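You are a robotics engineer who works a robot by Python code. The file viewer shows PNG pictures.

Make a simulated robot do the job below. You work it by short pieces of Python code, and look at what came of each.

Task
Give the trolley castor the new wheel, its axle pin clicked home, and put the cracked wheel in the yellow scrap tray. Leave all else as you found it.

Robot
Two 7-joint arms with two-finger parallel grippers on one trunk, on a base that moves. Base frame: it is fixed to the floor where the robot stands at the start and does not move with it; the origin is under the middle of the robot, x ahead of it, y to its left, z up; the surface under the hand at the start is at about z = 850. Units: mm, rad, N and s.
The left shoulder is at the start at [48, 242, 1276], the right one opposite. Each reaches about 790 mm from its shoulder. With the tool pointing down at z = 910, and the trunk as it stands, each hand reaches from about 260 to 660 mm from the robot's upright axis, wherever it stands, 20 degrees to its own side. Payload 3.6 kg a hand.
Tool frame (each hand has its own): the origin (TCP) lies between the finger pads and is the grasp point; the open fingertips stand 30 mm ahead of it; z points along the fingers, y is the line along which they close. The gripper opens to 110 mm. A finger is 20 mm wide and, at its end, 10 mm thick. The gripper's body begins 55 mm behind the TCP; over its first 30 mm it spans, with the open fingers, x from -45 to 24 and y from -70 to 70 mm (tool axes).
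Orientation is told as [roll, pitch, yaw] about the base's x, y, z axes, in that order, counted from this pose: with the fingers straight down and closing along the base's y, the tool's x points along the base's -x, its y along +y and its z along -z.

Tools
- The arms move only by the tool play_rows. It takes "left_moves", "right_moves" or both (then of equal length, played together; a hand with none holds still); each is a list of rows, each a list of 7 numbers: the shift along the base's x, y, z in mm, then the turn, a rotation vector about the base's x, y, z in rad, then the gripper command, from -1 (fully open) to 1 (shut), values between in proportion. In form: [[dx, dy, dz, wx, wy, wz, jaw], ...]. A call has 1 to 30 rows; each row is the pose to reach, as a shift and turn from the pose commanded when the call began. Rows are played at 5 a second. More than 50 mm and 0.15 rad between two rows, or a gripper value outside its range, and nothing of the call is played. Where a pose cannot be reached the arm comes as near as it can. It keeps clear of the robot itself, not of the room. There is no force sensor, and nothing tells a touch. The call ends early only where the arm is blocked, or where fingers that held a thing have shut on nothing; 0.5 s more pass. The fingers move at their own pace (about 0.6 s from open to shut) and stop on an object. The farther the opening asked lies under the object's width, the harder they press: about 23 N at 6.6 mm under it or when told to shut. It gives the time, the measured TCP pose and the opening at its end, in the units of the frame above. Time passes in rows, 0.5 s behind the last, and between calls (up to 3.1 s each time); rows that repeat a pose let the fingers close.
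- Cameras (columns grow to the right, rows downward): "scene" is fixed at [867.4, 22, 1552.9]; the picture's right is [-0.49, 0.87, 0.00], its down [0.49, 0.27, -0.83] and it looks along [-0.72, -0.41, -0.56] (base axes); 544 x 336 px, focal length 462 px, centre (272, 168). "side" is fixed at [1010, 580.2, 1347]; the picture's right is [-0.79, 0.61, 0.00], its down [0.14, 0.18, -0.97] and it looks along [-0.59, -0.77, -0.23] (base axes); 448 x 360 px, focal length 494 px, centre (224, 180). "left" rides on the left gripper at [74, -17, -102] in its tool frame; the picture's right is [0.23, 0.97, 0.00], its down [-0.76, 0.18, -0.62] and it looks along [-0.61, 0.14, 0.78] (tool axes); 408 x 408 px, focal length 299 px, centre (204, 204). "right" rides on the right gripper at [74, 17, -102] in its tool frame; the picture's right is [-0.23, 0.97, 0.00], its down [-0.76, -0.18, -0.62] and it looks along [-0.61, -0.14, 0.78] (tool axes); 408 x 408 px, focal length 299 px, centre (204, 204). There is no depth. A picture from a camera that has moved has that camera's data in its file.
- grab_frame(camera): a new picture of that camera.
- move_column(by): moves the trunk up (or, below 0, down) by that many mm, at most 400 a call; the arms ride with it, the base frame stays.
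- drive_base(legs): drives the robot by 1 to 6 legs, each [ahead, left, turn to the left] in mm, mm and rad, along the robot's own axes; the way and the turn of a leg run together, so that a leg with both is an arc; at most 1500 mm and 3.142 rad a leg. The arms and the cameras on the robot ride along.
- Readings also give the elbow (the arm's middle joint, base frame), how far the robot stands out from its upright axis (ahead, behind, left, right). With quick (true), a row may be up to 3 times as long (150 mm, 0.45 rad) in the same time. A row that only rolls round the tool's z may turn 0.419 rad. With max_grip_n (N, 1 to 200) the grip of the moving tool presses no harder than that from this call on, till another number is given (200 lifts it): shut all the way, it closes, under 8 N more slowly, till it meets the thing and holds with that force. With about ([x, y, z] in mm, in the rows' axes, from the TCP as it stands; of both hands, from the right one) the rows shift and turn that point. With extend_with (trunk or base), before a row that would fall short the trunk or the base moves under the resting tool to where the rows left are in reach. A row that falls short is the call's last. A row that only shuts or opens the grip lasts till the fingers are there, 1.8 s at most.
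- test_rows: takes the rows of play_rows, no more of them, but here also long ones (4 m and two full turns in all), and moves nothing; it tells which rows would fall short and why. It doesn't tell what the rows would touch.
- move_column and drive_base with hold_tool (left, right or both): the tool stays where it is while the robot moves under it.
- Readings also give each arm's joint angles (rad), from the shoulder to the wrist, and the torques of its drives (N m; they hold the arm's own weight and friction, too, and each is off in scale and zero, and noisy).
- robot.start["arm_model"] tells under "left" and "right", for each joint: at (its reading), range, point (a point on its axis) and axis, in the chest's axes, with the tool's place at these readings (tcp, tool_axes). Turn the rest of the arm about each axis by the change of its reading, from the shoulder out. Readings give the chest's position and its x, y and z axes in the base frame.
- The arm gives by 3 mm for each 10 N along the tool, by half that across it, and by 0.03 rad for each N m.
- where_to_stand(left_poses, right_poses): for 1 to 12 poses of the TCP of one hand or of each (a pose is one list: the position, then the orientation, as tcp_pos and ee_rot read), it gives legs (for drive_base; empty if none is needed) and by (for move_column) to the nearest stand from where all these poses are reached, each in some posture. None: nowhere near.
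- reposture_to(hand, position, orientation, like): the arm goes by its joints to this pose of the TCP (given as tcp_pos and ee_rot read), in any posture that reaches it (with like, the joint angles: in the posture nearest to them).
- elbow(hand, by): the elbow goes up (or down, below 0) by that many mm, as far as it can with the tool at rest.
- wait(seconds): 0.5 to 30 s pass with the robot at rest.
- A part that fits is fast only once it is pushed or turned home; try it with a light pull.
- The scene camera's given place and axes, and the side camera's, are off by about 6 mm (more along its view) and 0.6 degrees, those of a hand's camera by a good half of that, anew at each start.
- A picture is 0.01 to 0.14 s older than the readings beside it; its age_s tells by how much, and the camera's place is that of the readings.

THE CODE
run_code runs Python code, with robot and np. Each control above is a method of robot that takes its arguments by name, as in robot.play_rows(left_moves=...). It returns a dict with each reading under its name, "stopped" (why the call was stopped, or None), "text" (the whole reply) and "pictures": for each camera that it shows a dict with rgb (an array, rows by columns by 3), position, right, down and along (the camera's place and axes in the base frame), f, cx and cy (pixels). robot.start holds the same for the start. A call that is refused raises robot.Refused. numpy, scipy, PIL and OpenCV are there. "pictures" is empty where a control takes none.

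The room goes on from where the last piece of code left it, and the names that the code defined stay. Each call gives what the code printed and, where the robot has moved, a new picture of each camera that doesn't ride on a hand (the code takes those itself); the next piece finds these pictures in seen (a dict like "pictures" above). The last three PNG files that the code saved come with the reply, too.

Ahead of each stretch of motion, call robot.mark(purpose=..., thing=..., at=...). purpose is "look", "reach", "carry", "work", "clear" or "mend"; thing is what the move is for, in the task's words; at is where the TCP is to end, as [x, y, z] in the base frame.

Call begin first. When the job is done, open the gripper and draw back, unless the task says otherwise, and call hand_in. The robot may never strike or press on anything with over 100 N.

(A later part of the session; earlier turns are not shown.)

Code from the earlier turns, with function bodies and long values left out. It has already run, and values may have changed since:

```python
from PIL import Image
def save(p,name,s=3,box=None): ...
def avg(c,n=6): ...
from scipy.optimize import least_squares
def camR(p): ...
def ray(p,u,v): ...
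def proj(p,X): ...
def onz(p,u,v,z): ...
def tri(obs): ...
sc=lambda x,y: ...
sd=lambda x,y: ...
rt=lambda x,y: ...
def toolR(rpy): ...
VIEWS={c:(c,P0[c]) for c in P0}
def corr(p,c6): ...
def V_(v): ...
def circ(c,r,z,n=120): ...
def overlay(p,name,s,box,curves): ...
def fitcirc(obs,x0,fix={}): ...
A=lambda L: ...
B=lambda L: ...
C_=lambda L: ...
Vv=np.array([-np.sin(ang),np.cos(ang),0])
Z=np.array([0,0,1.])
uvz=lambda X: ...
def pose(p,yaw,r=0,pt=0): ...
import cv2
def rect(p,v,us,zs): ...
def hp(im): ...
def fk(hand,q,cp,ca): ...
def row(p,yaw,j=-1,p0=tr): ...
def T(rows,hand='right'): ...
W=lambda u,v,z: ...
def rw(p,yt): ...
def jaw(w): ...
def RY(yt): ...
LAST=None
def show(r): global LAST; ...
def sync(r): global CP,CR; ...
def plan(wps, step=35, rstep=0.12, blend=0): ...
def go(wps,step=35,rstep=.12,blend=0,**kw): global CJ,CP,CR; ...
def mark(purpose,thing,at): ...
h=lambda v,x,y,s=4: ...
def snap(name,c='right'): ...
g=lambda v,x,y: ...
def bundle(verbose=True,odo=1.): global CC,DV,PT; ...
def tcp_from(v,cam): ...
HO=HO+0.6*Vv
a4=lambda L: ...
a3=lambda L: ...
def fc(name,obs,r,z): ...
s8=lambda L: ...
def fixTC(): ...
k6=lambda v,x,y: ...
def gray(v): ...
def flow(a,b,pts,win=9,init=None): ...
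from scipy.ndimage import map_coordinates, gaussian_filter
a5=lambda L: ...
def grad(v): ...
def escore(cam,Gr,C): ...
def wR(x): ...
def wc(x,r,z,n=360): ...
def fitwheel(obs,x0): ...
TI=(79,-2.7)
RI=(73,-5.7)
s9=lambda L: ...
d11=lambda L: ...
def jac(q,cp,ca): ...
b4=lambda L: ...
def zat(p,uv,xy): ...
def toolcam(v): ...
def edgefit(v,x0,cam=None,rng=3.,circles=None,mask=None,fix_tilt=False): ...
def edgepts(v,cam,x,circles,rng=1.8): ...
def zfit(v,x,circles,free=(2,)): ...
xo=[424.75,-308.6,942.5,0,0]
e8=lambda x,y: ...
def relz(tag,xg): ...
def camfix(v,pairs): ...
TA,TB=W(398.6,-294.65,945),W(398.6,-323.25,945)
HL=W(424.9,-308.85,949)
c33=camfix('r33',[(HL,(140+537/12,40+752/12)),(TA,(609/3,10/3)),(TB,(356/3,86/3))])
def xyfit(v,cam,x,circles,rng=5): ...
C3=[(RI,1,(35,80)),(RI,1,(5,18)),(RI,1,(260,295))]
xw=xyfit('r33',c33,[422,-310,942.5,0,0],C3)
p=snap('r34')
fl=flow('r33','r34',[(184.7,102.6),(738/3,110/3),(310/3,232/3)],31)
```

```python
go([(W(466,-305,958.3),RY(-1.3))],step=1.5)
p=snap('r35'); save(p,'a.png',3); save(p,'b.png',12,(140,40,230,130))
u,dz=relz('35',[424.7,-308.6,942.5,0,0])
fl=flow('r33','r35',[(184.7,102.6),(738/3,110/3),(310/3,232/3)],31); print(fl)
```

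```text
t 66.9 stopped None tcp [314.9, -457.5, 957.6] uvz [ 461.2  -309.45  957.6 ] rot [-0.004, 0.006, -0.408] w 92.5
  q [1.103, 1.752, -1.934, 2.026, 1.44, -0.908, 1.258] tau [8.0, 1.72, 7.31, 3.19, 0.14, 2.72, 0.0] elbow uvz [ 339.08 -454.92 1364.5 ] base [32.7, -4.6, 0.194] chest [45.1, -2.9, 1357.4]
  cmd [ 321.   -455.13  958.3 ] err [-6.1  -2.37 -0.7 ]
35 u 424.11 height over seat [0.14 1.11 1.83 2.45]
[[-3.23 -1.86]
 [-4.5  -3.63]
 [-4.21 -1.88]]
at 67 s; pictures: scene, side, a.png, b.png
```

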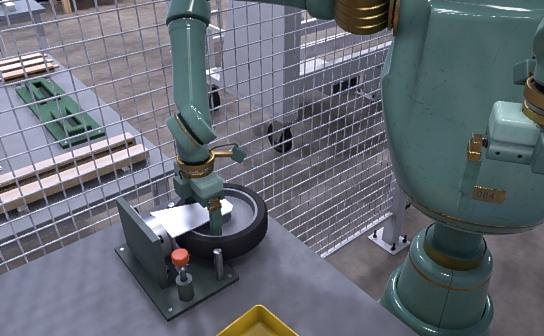

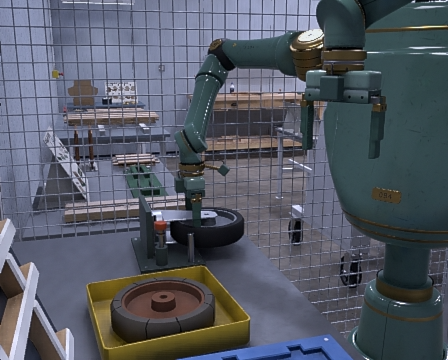

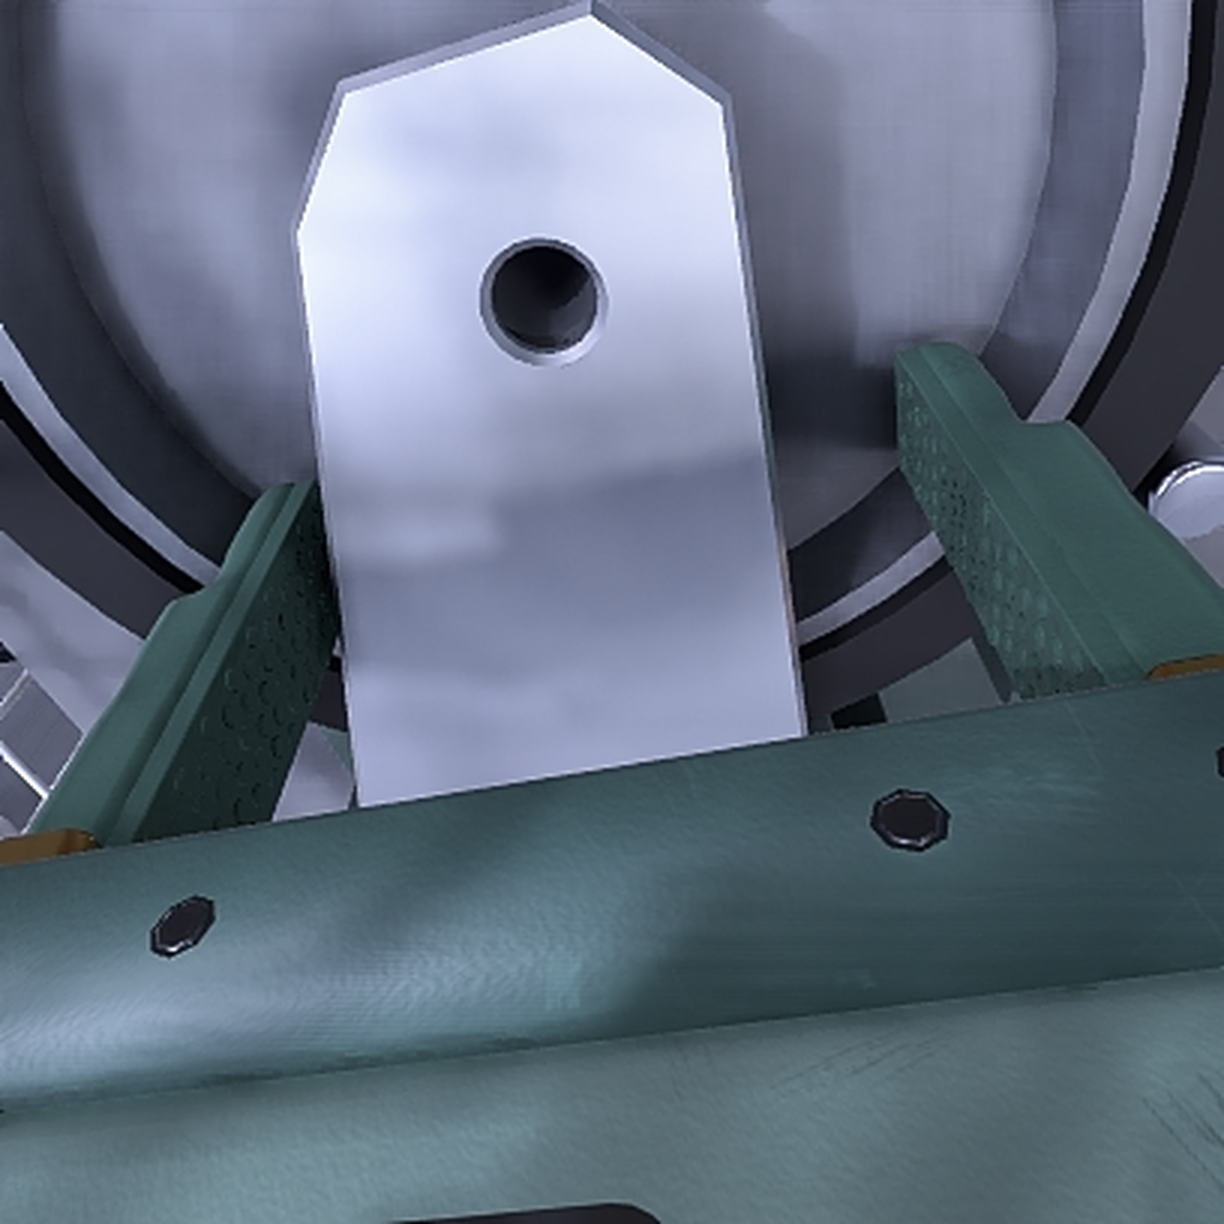

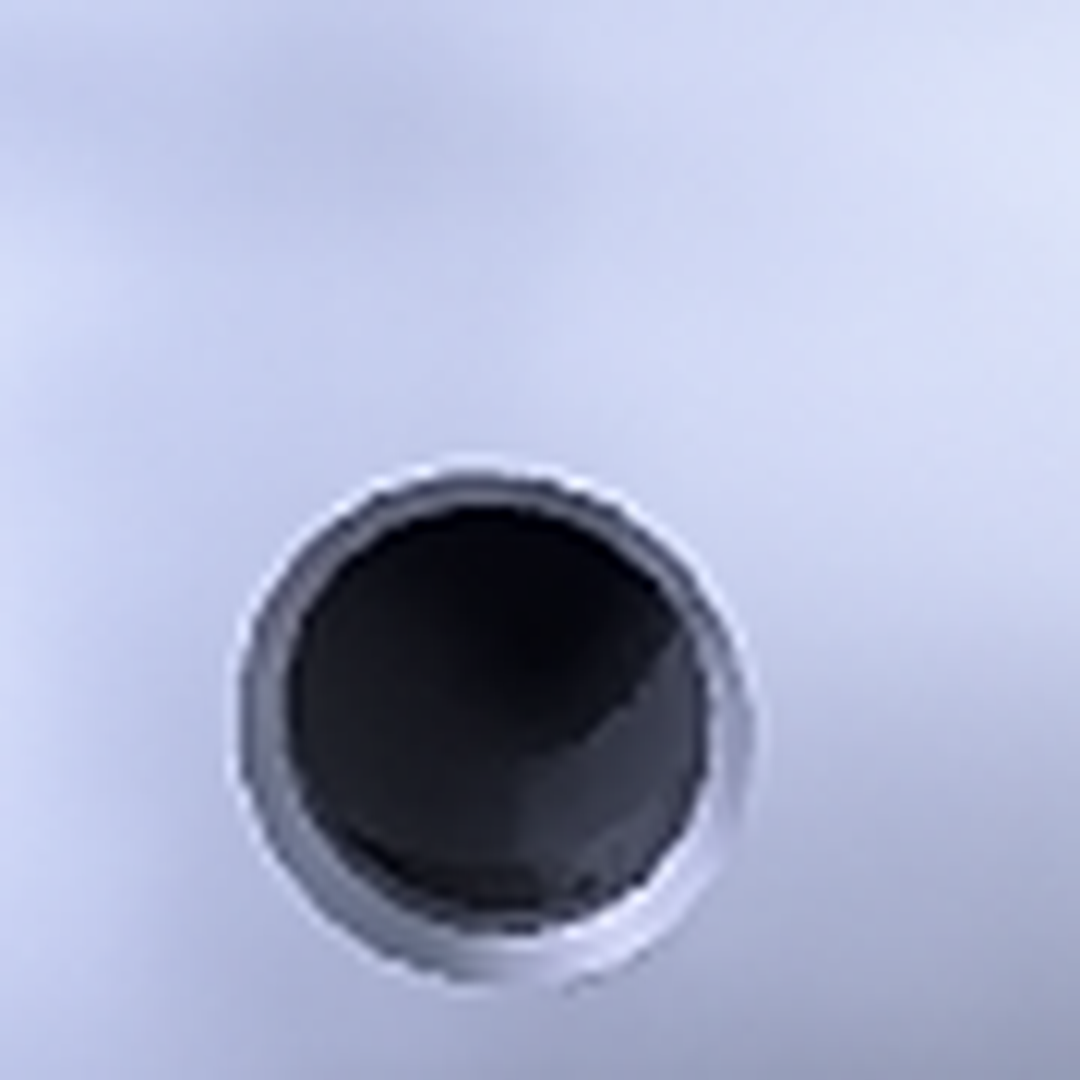

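```python
mark('clear','new wheel',W(455,-309.5,1005))
go([(W(461,-309.6,958.3),RY(-1.6)),(W(455,-309.5,961),),(W(455,-309.5,1005),RY(0))],step=[4,6,22])
p=snap('r36'); u,dz=relz('36',[424.7,-308.6,942.5,0,0]); save(p,'a.png',3)
mark('reach','axle pin',HO+972*Z)
go([(W(520,-255,1032),None,jaw(56)),(W(561,-224,1026),None,jaw(50)),(W(561,-224,1012),)],step=[32,28,14],blend=.6)
p=snap('r37'); save(p,'b.png',6,(100,20,320,240)); u,dz=relz('37',[424.7,-308.6,942.5,0,0]); save(VIEWS['sc37'][1],'c.png',9,(110,160,280,320))
```

```text
t 69.1 stopped None tcp [309.3, -456.3, 1004.5] uvz [ 455.56 -310.4  1004.5 ] rot [-0.002, 0.0, -0.376] w 90.8
  q [1.138, 1.89, -1.845, 2.159, 1.529, -1.047, 1.218] tau [1.08, 4.87, 4.14, 1.14, 0.02, 0.05, -0.04] elbow uvz [ 303.41 -469.69 1383.  ] base [32.6, -4.5, 0.194] chest [47.0, -1.1, 1356.2]
  cmd [ 309.11 -455.26 1005.  ] err [ 0.19 -1.04 -0.5 ]
36 u 421.85 height over seat [ 0.04 -0.19  0.3   0.33]
t 70.9 stopped None tcp [439.4, -415.2, 1013.2] uvz [ 561.39 -224.29 1013.2 ] rot [-0.003, 0.004, -0.379] w 49.5
  q [1.152, 1.531, -1.611, 1.874, 1.759, -1.309, 1.33] tau [8.81, 5.46, 5.28, 1.2, -0.08, 0.1, -0.01] elbow uvz [ 392.83 -416.54 1337.4 ] base [32.6, -4.5, 0.194] chest [46.9, -1.0, 1356.2]
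  cmd [ 439.14 -414.79 1012.  ] err [ 0.26 -0.41  1.2 ]
37 u 421.84 height over seat [ 0.03 -0.2   0.29  0.29]
at 71 s; pictures: scene, side, a.png, b.png, c.png
```

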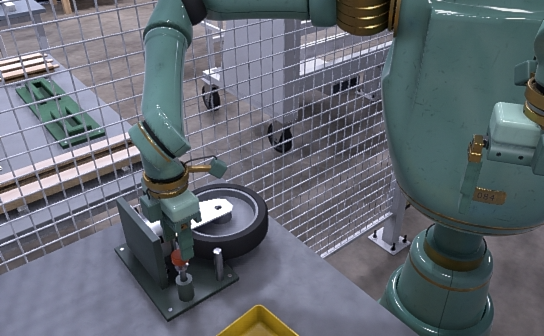

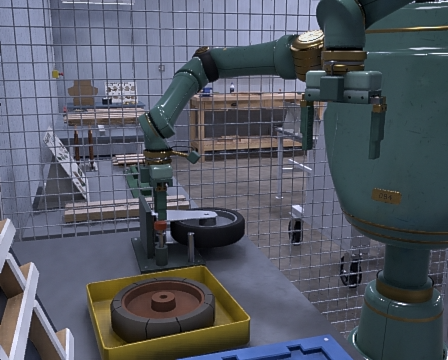

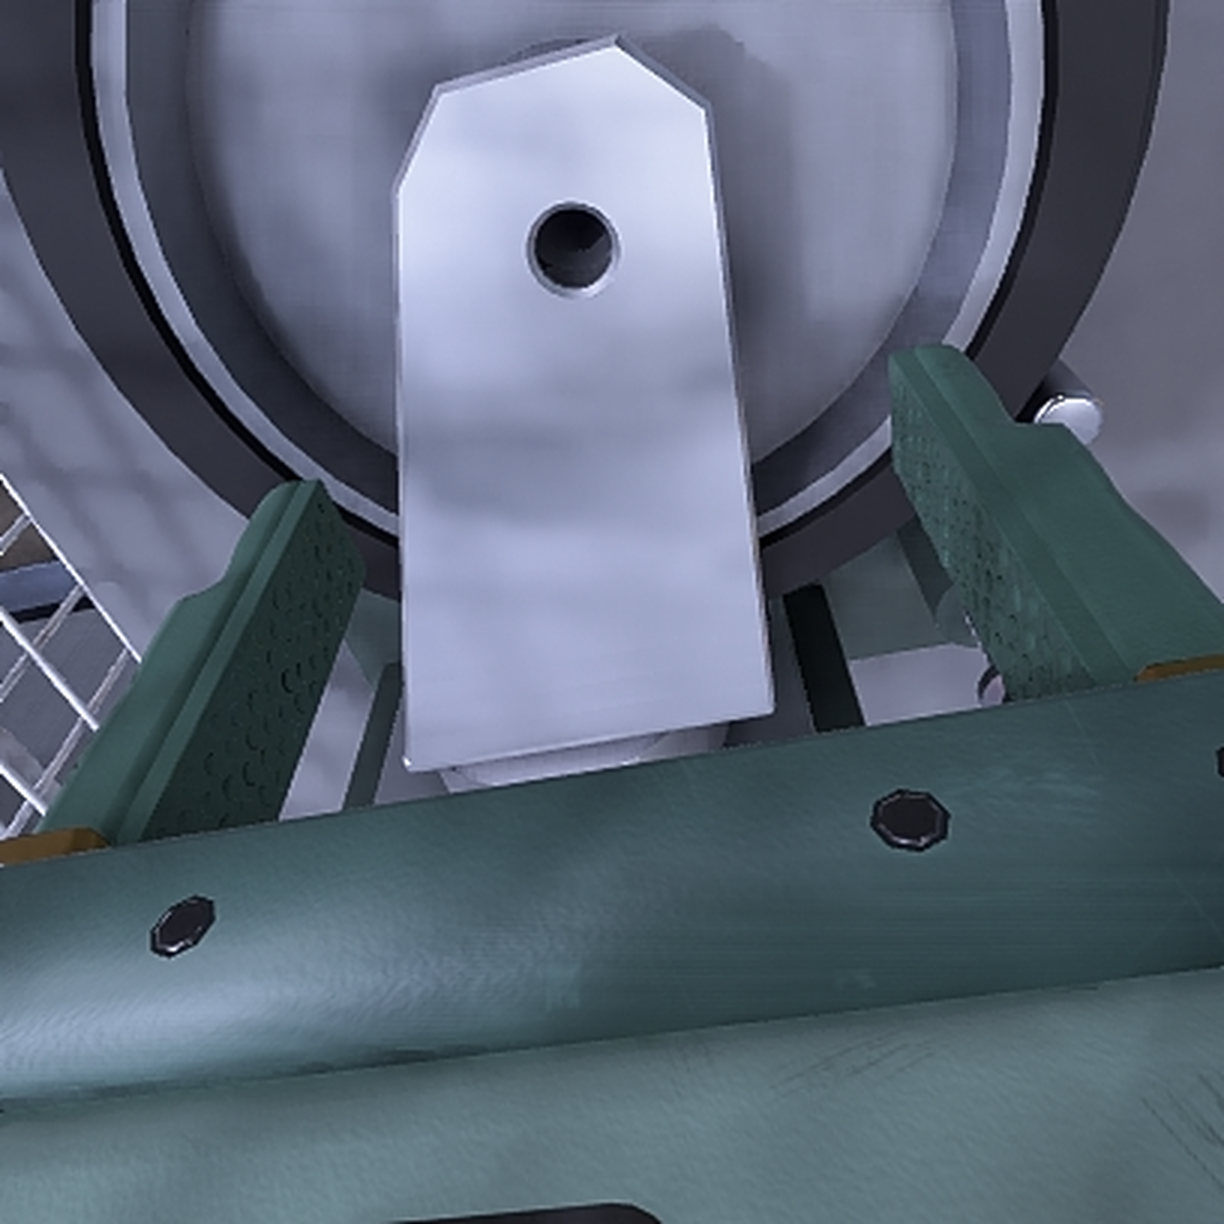

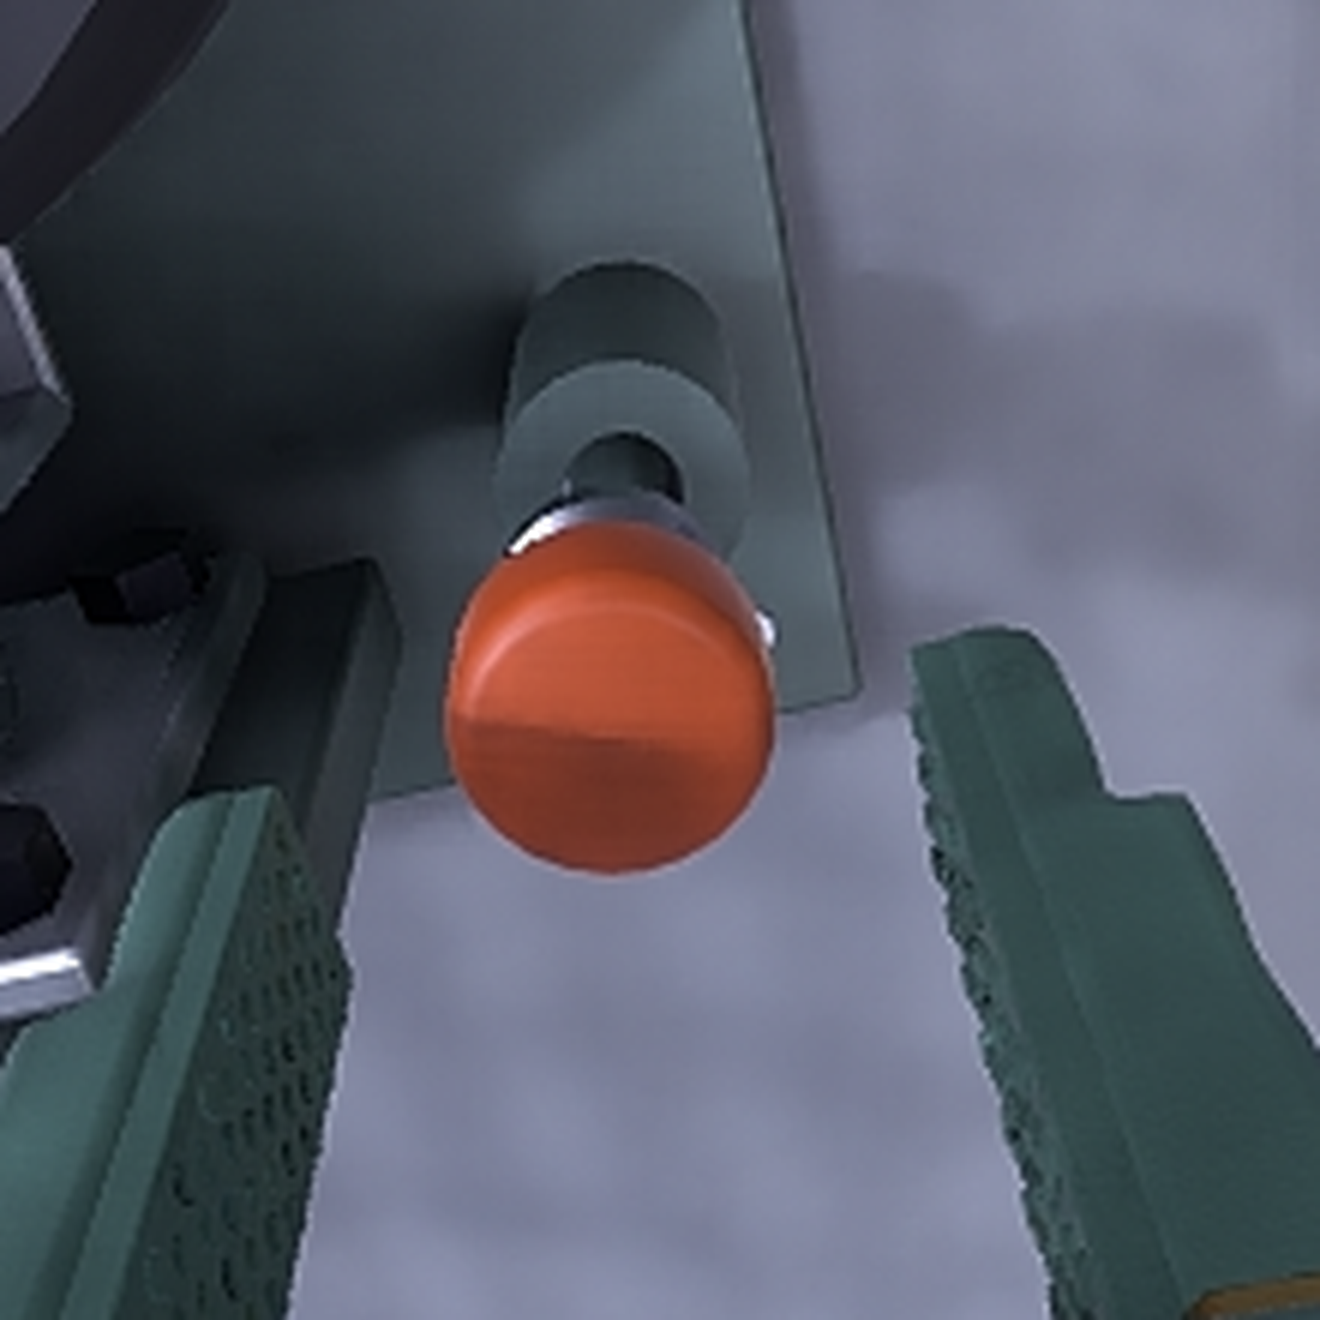

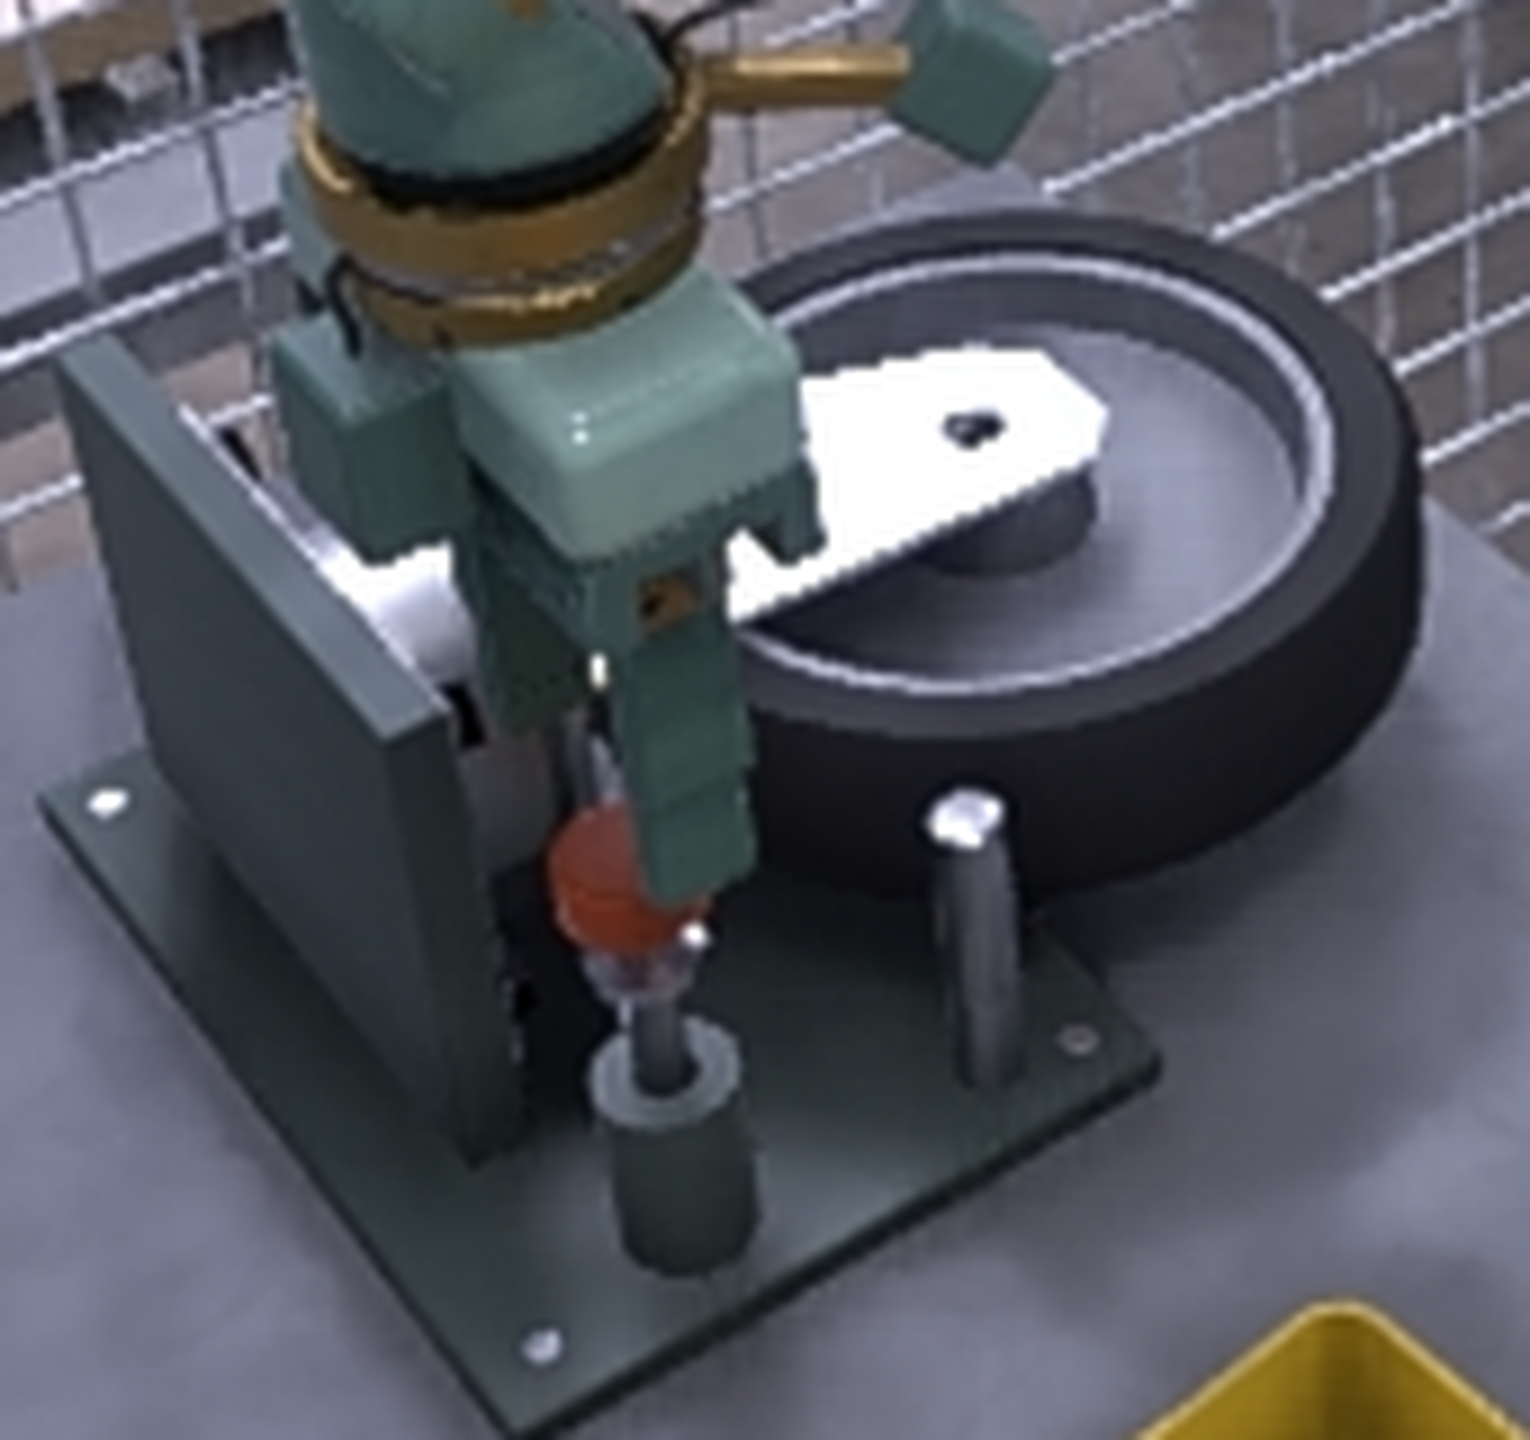

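```python
c36=camfix('r36',[(HL,(574/3,249.5/3)),(TA,(617/3,35/3)),(TB,(436/3,86/3)),(PT['forkL'],(774/3,712/3)),(PT['forkR'],(406/3,771/3))])
xw=xyfit('r36',c36,[422,-308.6,942.5,0,0],[(RI,1,(40,85)),(RI,1,(8,22)),(RI,1,(235,290))])
xyfit('r36',c36,[422,-308.6,942.5,0,0],[((100,-12),1,(45,85)),((100,-12),1,(5,18)),((100,-12),1,(262,292))])
print('post dists',[np.linalg.norm((PT[k]-W(*xw[:3]))[:2]) for k in('postL','postR')])
overlay(c36,'a.png',4,(0,0,408,280),[wc(xw,100,-12,120),wc(xw,*RI,120),circ(HL,7.5,949,24),wc(xw,8,0,24),circ(PT['postL'],8,932,24)])
def knob(v,cam=None,x0=(0,0,-3.5)):
    cam=cam or toolcam(v);im=VIEWS[v][1]['rgb'].astype(float);red=gaussian_filter((im[...,0]-im[...,2])/(im.sum(2)+30),.5)
    cs,_=cv2.findContours((cv2.resize(red,None,fx=4,fy=4,interpolation=cv2.INTER_CUBIC)>.14).astype(np.uint8),cv2.RETR_EXTERNAL,cv2.CHAIN_APPROX_NONE)
    c0=proj(cam,W(*x0))*4;cs=[c for c in cs if cv2.pointPolygonTest(c,tuple(map(float,c0)),False)>0];Q=(cs[0][:,0]+.5)/4;Q=Q[Q[:,1]>c0[1]/4][::6]
    f=lambda y:[np.linalg.norm((onz(cam,*q,y[2]-1.5)-W(*y))[:2])-14.5 for q in Q]
    o=least_squares(f,x0,loss='soft_l1',f_scale=.2);print(v,'knob top',o.x,len(Q));return o.x
for v in('r5','r6','r7'): knob(v)
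k37=knob('r37',x0=(0,0,-43))
```

```text
r36 shift [-0.02 -0.21 -0.07] [-1.3 -1.1  0.4  0.4 -0.1  0.3  0.4 -0.1  0.9  0.6]
r36 [ 423.94 -308.33] 110 0.65
r36 [ 423.83 -308.45] 59 0.29
post dists [np.float64(109.3870907507321), np.float64(109.1598634705771)]
r5 knob top [ 3.62 -0.97 -7.13] 55
r6 knob top [ 2.5  -0.71 -5.85] 56
r7 knob top [ 3.83 -0.51 -9.55] 50
r37 knob top [  0.56  -0.29 -45.98] 44
at 71 s; pictures: a.png
```

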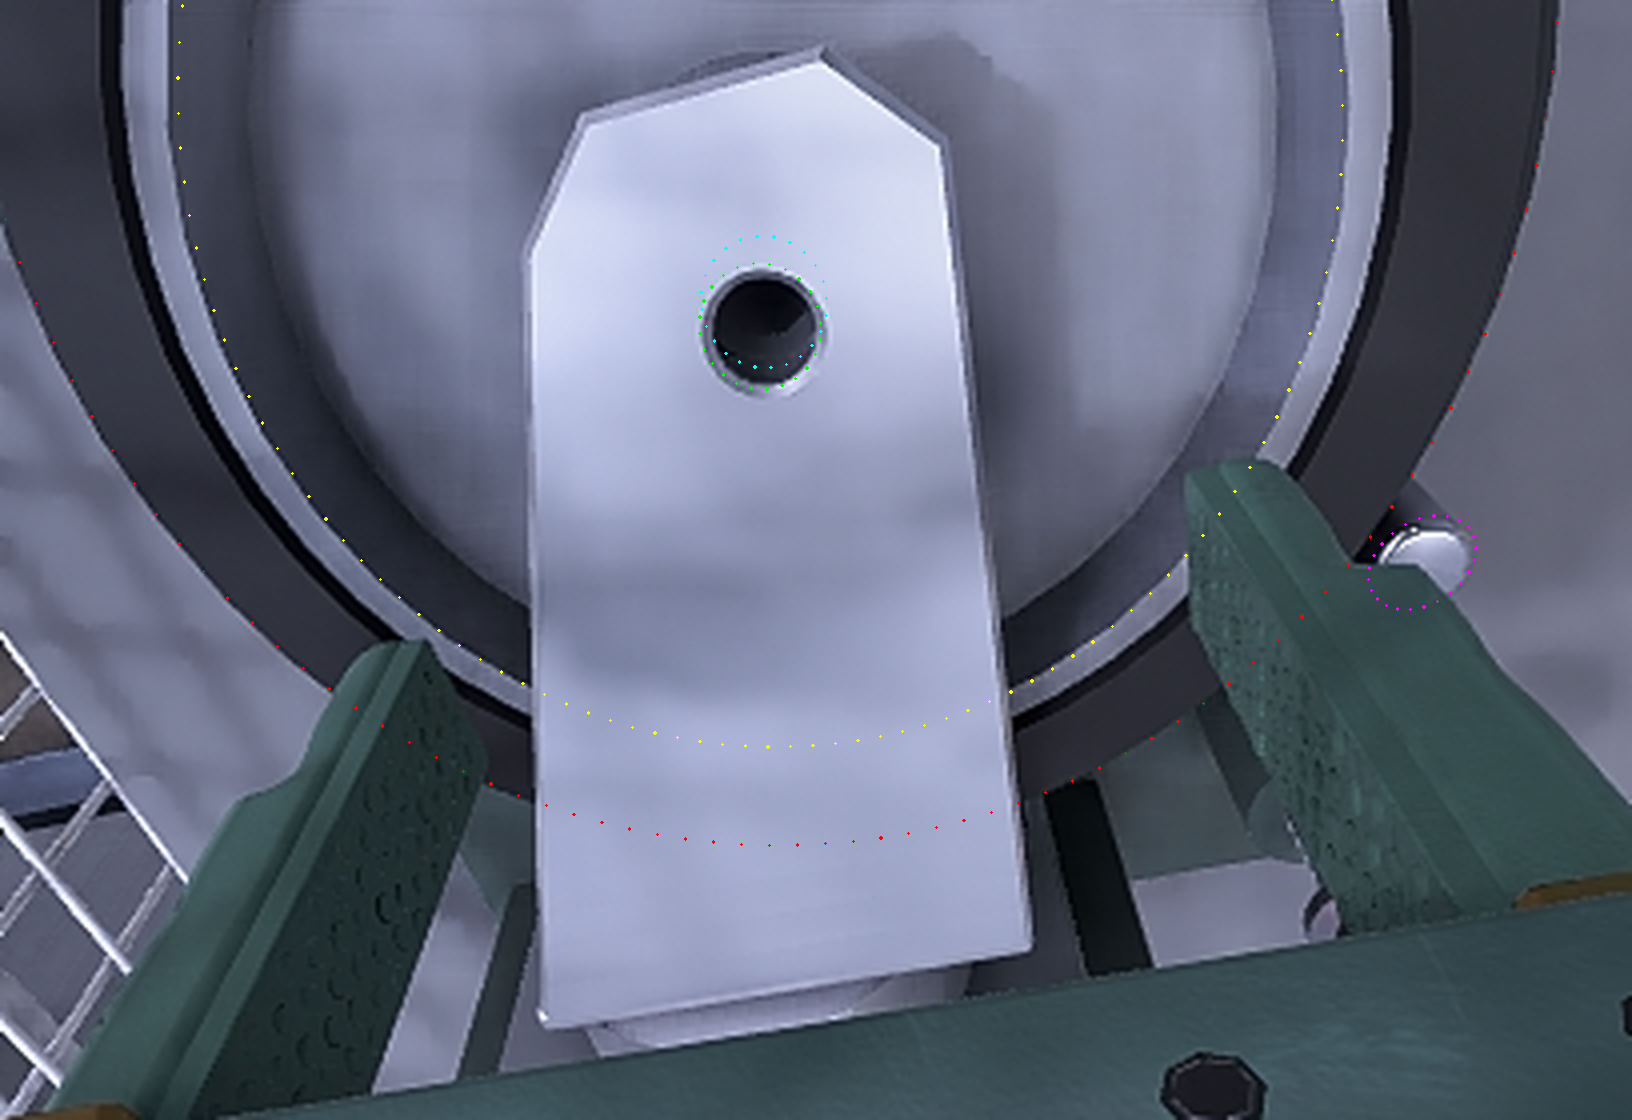

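```python
HP=W(561.2,-223.9,0)
mark('reach','axle pin',HP+971*Z)
go([(HP+982*Z,None,jaw(46)),(HP+971*Z,None,jaw(42))],step=[16,11])
go([(CP,None,1)])
p=snap('r38'); save(p,'a.png',6,(100,20,320,240))
assert 27<LAST['right_gripper_width']<31
AX2=HP+(PT['hole']-PT['holder'])*[1,1,0]
mark('carry','axle pin',AX2+984*Z)
go([(HP+985*Z,),(HP+1050*Z,),(HP*.75+AX2*.25+1084*Z,),(AX2+1084*Z,),(AX2+1067*Z,)],step=[9,22,28,30,10],blend=.7)
p=snap('r39'); save(p,'b.png',6,(100,20,320,240))
a=Image.fromarray(snap('sd39','side')['rgb']).crop((180,160,240,230)).resize((780,910),Image.LANCZOS); b=Image.fromarray(snap('sc39','scene')['rgb']).crop((185,150,245,220)).resize((780,910),Image.LANCZOS)
Image.fromarray(np.hstack([a,b])).save('c.png')
```

```text
t 72.1 stopped None tcp [437.2, -414.6, 971.1] uvz [ 559.12 -224.54  971.1 ] rot [0.003, 0.0, -0.381] w 41.5
  q [1.077, 1.468, -1.649, 1.798, 1.677, -1.166, 1.292] tau [9.57, 5.71, 5.19, 1.23, -0.06, 0.0, 0.02] elbow uvz [ 398.53 -404.6  1323.6 ] base [32.7, -4.5, 0.194] chest [47.1, -1.1, 1356.2]
  cmd [ 439.37 -414.77  971.  ] err [-2.17  0.17  0.1 ]
t 72.8 stopped None tcp [437.1, -414.6, 971.5] uvz [ 559.03 -224.58  971.5 ] rot [0.005, 0.0, -0.381] w 28.7
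  q [1.077, 1.47, -1.648, 1.801, 1.674, -1.164, 1.292] tau [7.62, 5.97, 4.36, 1.28, 0.03, 0.05, -0.04] elbow uvz [ 401.04 -405.23 1325.  ] base [32.7, -4.5, 0.194] chest [47.1, -1.1, 1356.2]
  cmd [ 439.37 -414.77  971.  ] err [-2.27  0.17  0.5 ]
t 75.8 stopped None tcp [282.1, -443.5, 1067.0] uvz [ 425.55 -308.51 1067.  ] rot [-0.001, 0.003, -0.378] w 28.7
  q [1.274, 2.096, -1.784, 2.349, 1.688, -1.297, 1.232] tau [-1.48, 3.97, 4.65, 1.28, 0.0, 0.0, -0.01] elbow uvz [ 242.17 -484.26 1393.7 ] base [32.7, -4.5, 0.194] chest [47.0, -1.3, 1356.6]
  cmd [ 282.74 -444.09 1067.  ] err [-0.64  0.59  0.  ]
at 76 s; pictures: scene, side, a.png, b.png, c.png
```

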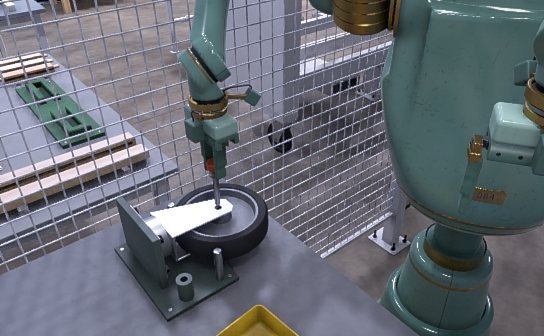

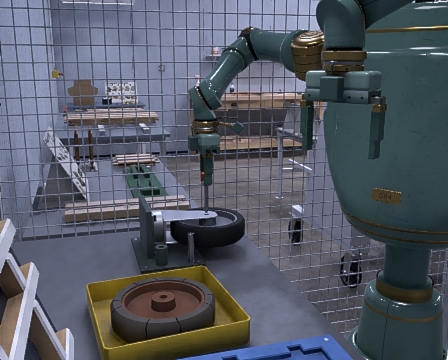

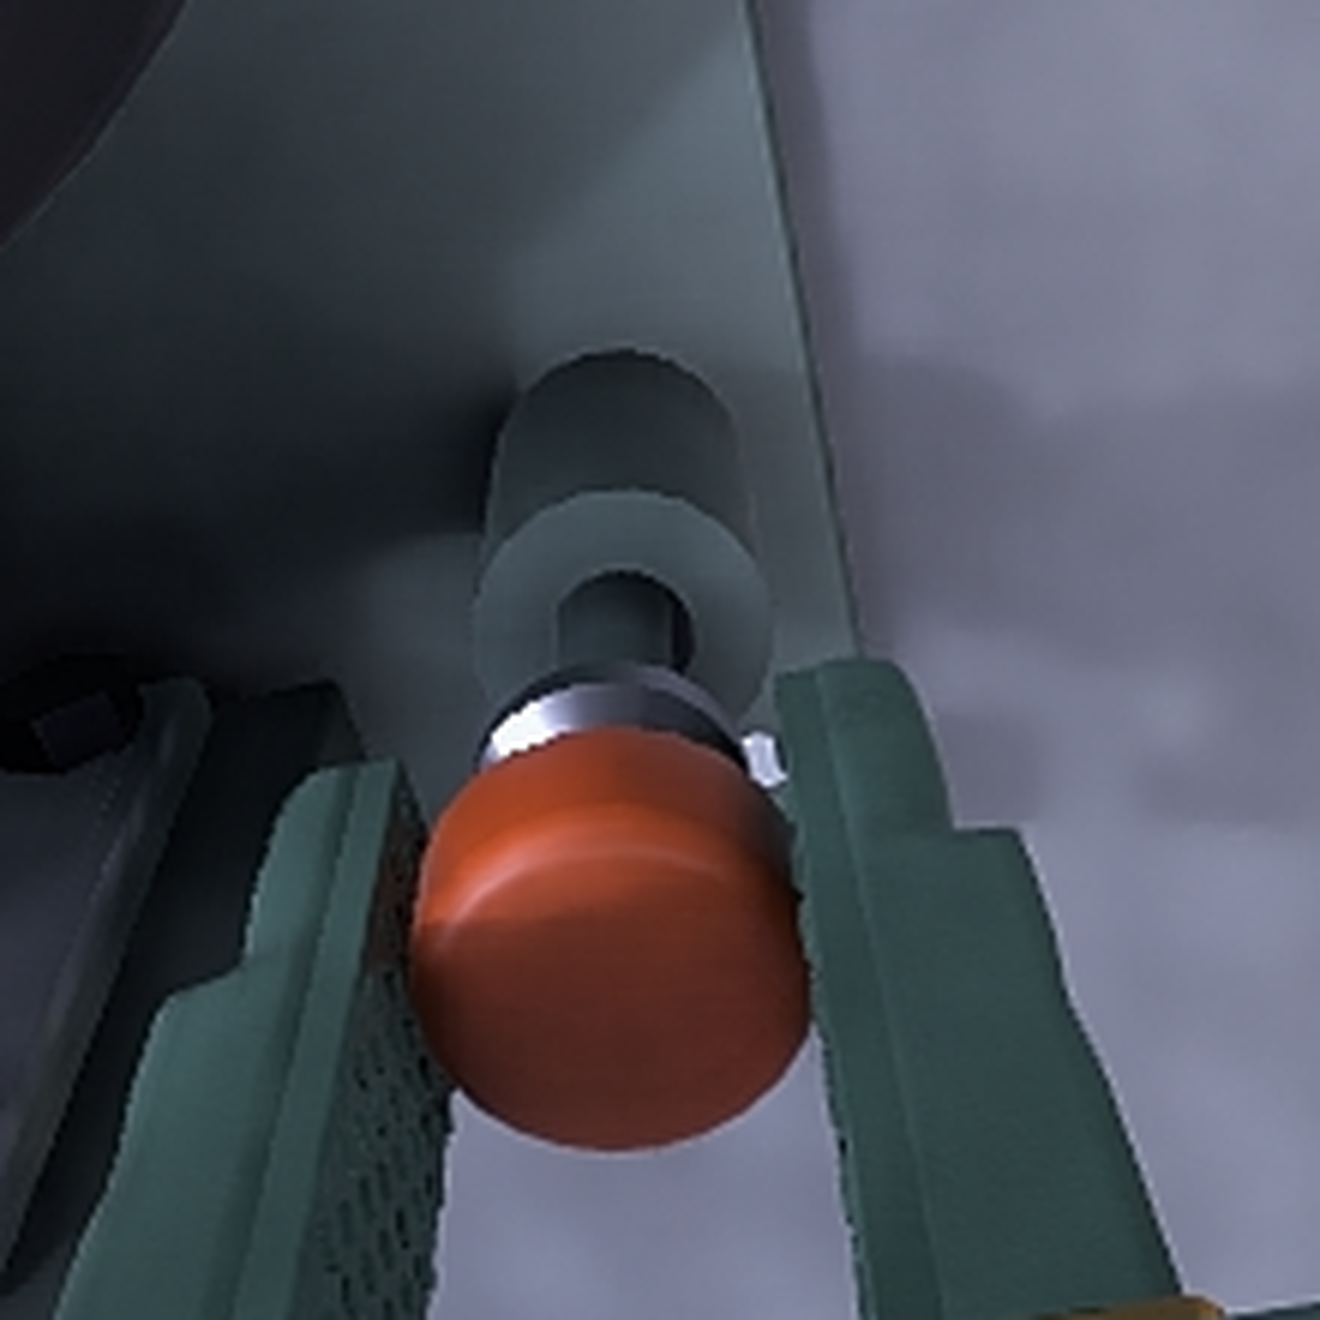

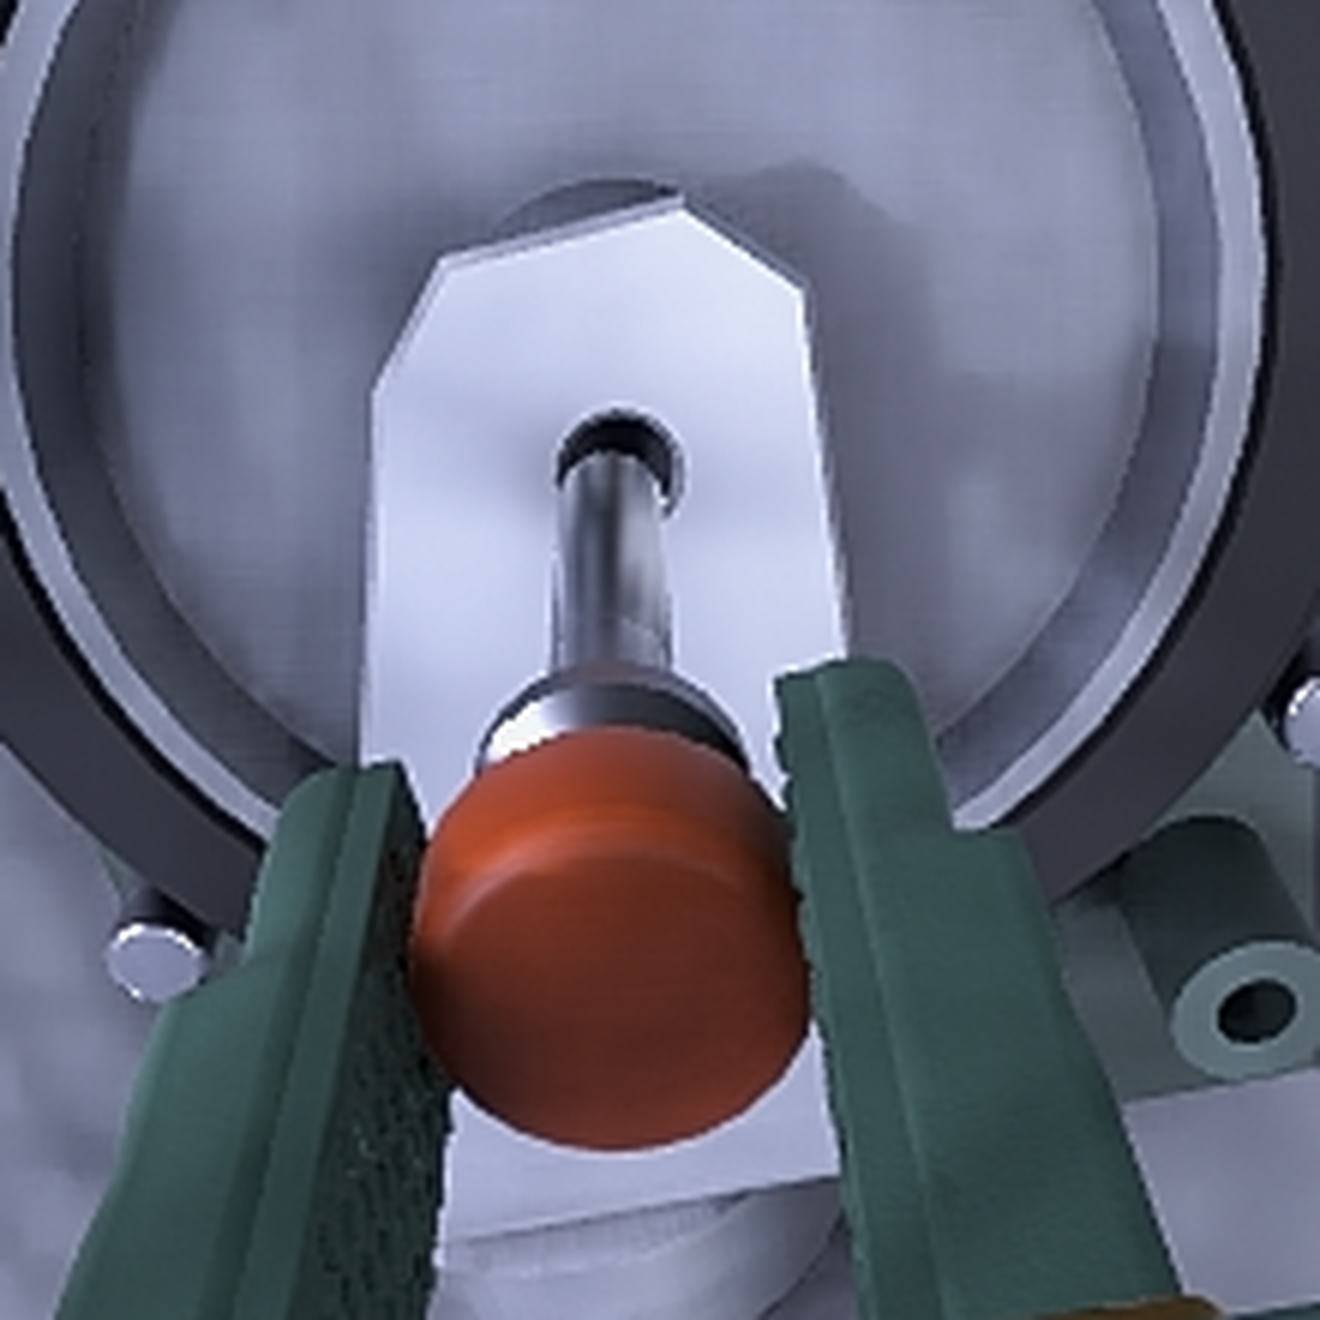

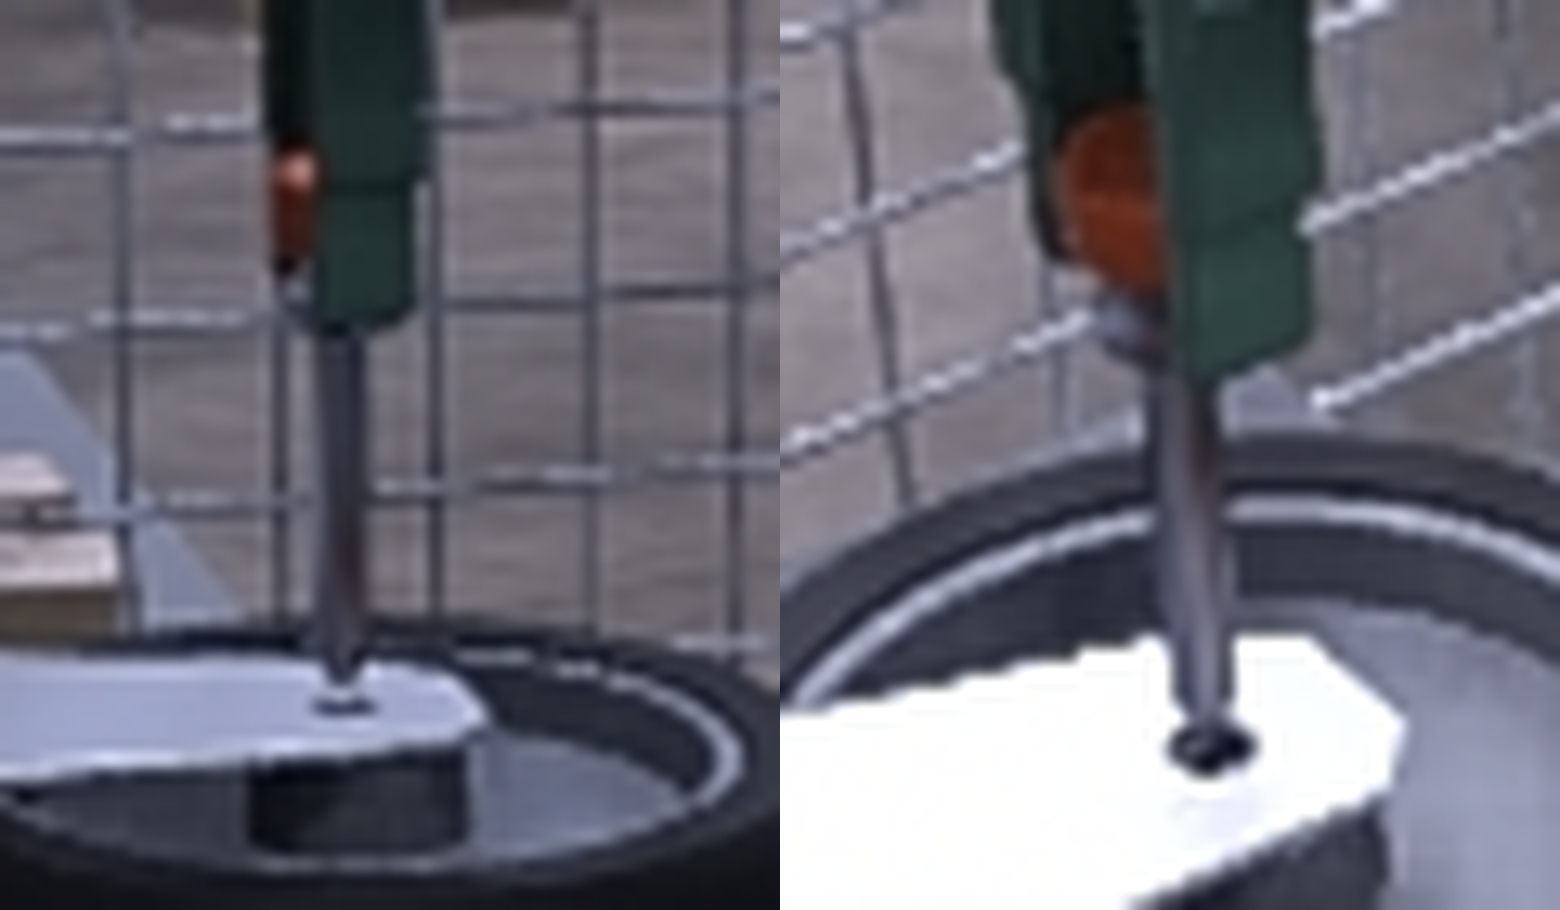

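```python
AX2=AX2+1.0*Vv
mark('work','axle pin',AX2+984*Z)
go([(AX2+1063*Z,),(AX2+1043*Z,)],step=[4,4])
p=snap('r40'); save(p,'a.png',6,(100,20,320,240)); u,dz=relz('40',[423.5,-308.6,942.5,0,0])
print(flow('r39','r40',[(202,211),(202,141),(180,146)],15))
```

```text
t 77.7 stopped None tcp [282.5, -442.2, 1043.0] uvz [ 425.45 -307.15 1043.  ] rot [-0.001, 0.001, -0.378] w 28.7
  q [1.265, 2.042, -1.859, 2.313, 1.595, -1.216, 1.244] tau [0.07, 4.24, 3.97, 1.83, 0.08, 0.05, 0.03] elbow uvz [ 255.03 -483.58 1386.5 ] base [32.7, -4.5, 0.194] chest [46.7, -1.1, 1356.6]
  cmd [ 283.11 -443.16 1043.  ] err [-0.61  0.96  0.  ]
40 u 424.43 height over seat [-0.39 -0.51  0.4   0.58]
[[-0.15  0.08]
 [-1.16  0.2 ]
 [-0.16 -0.12]]
at 78 s; pictures: scene, side, a.png
```

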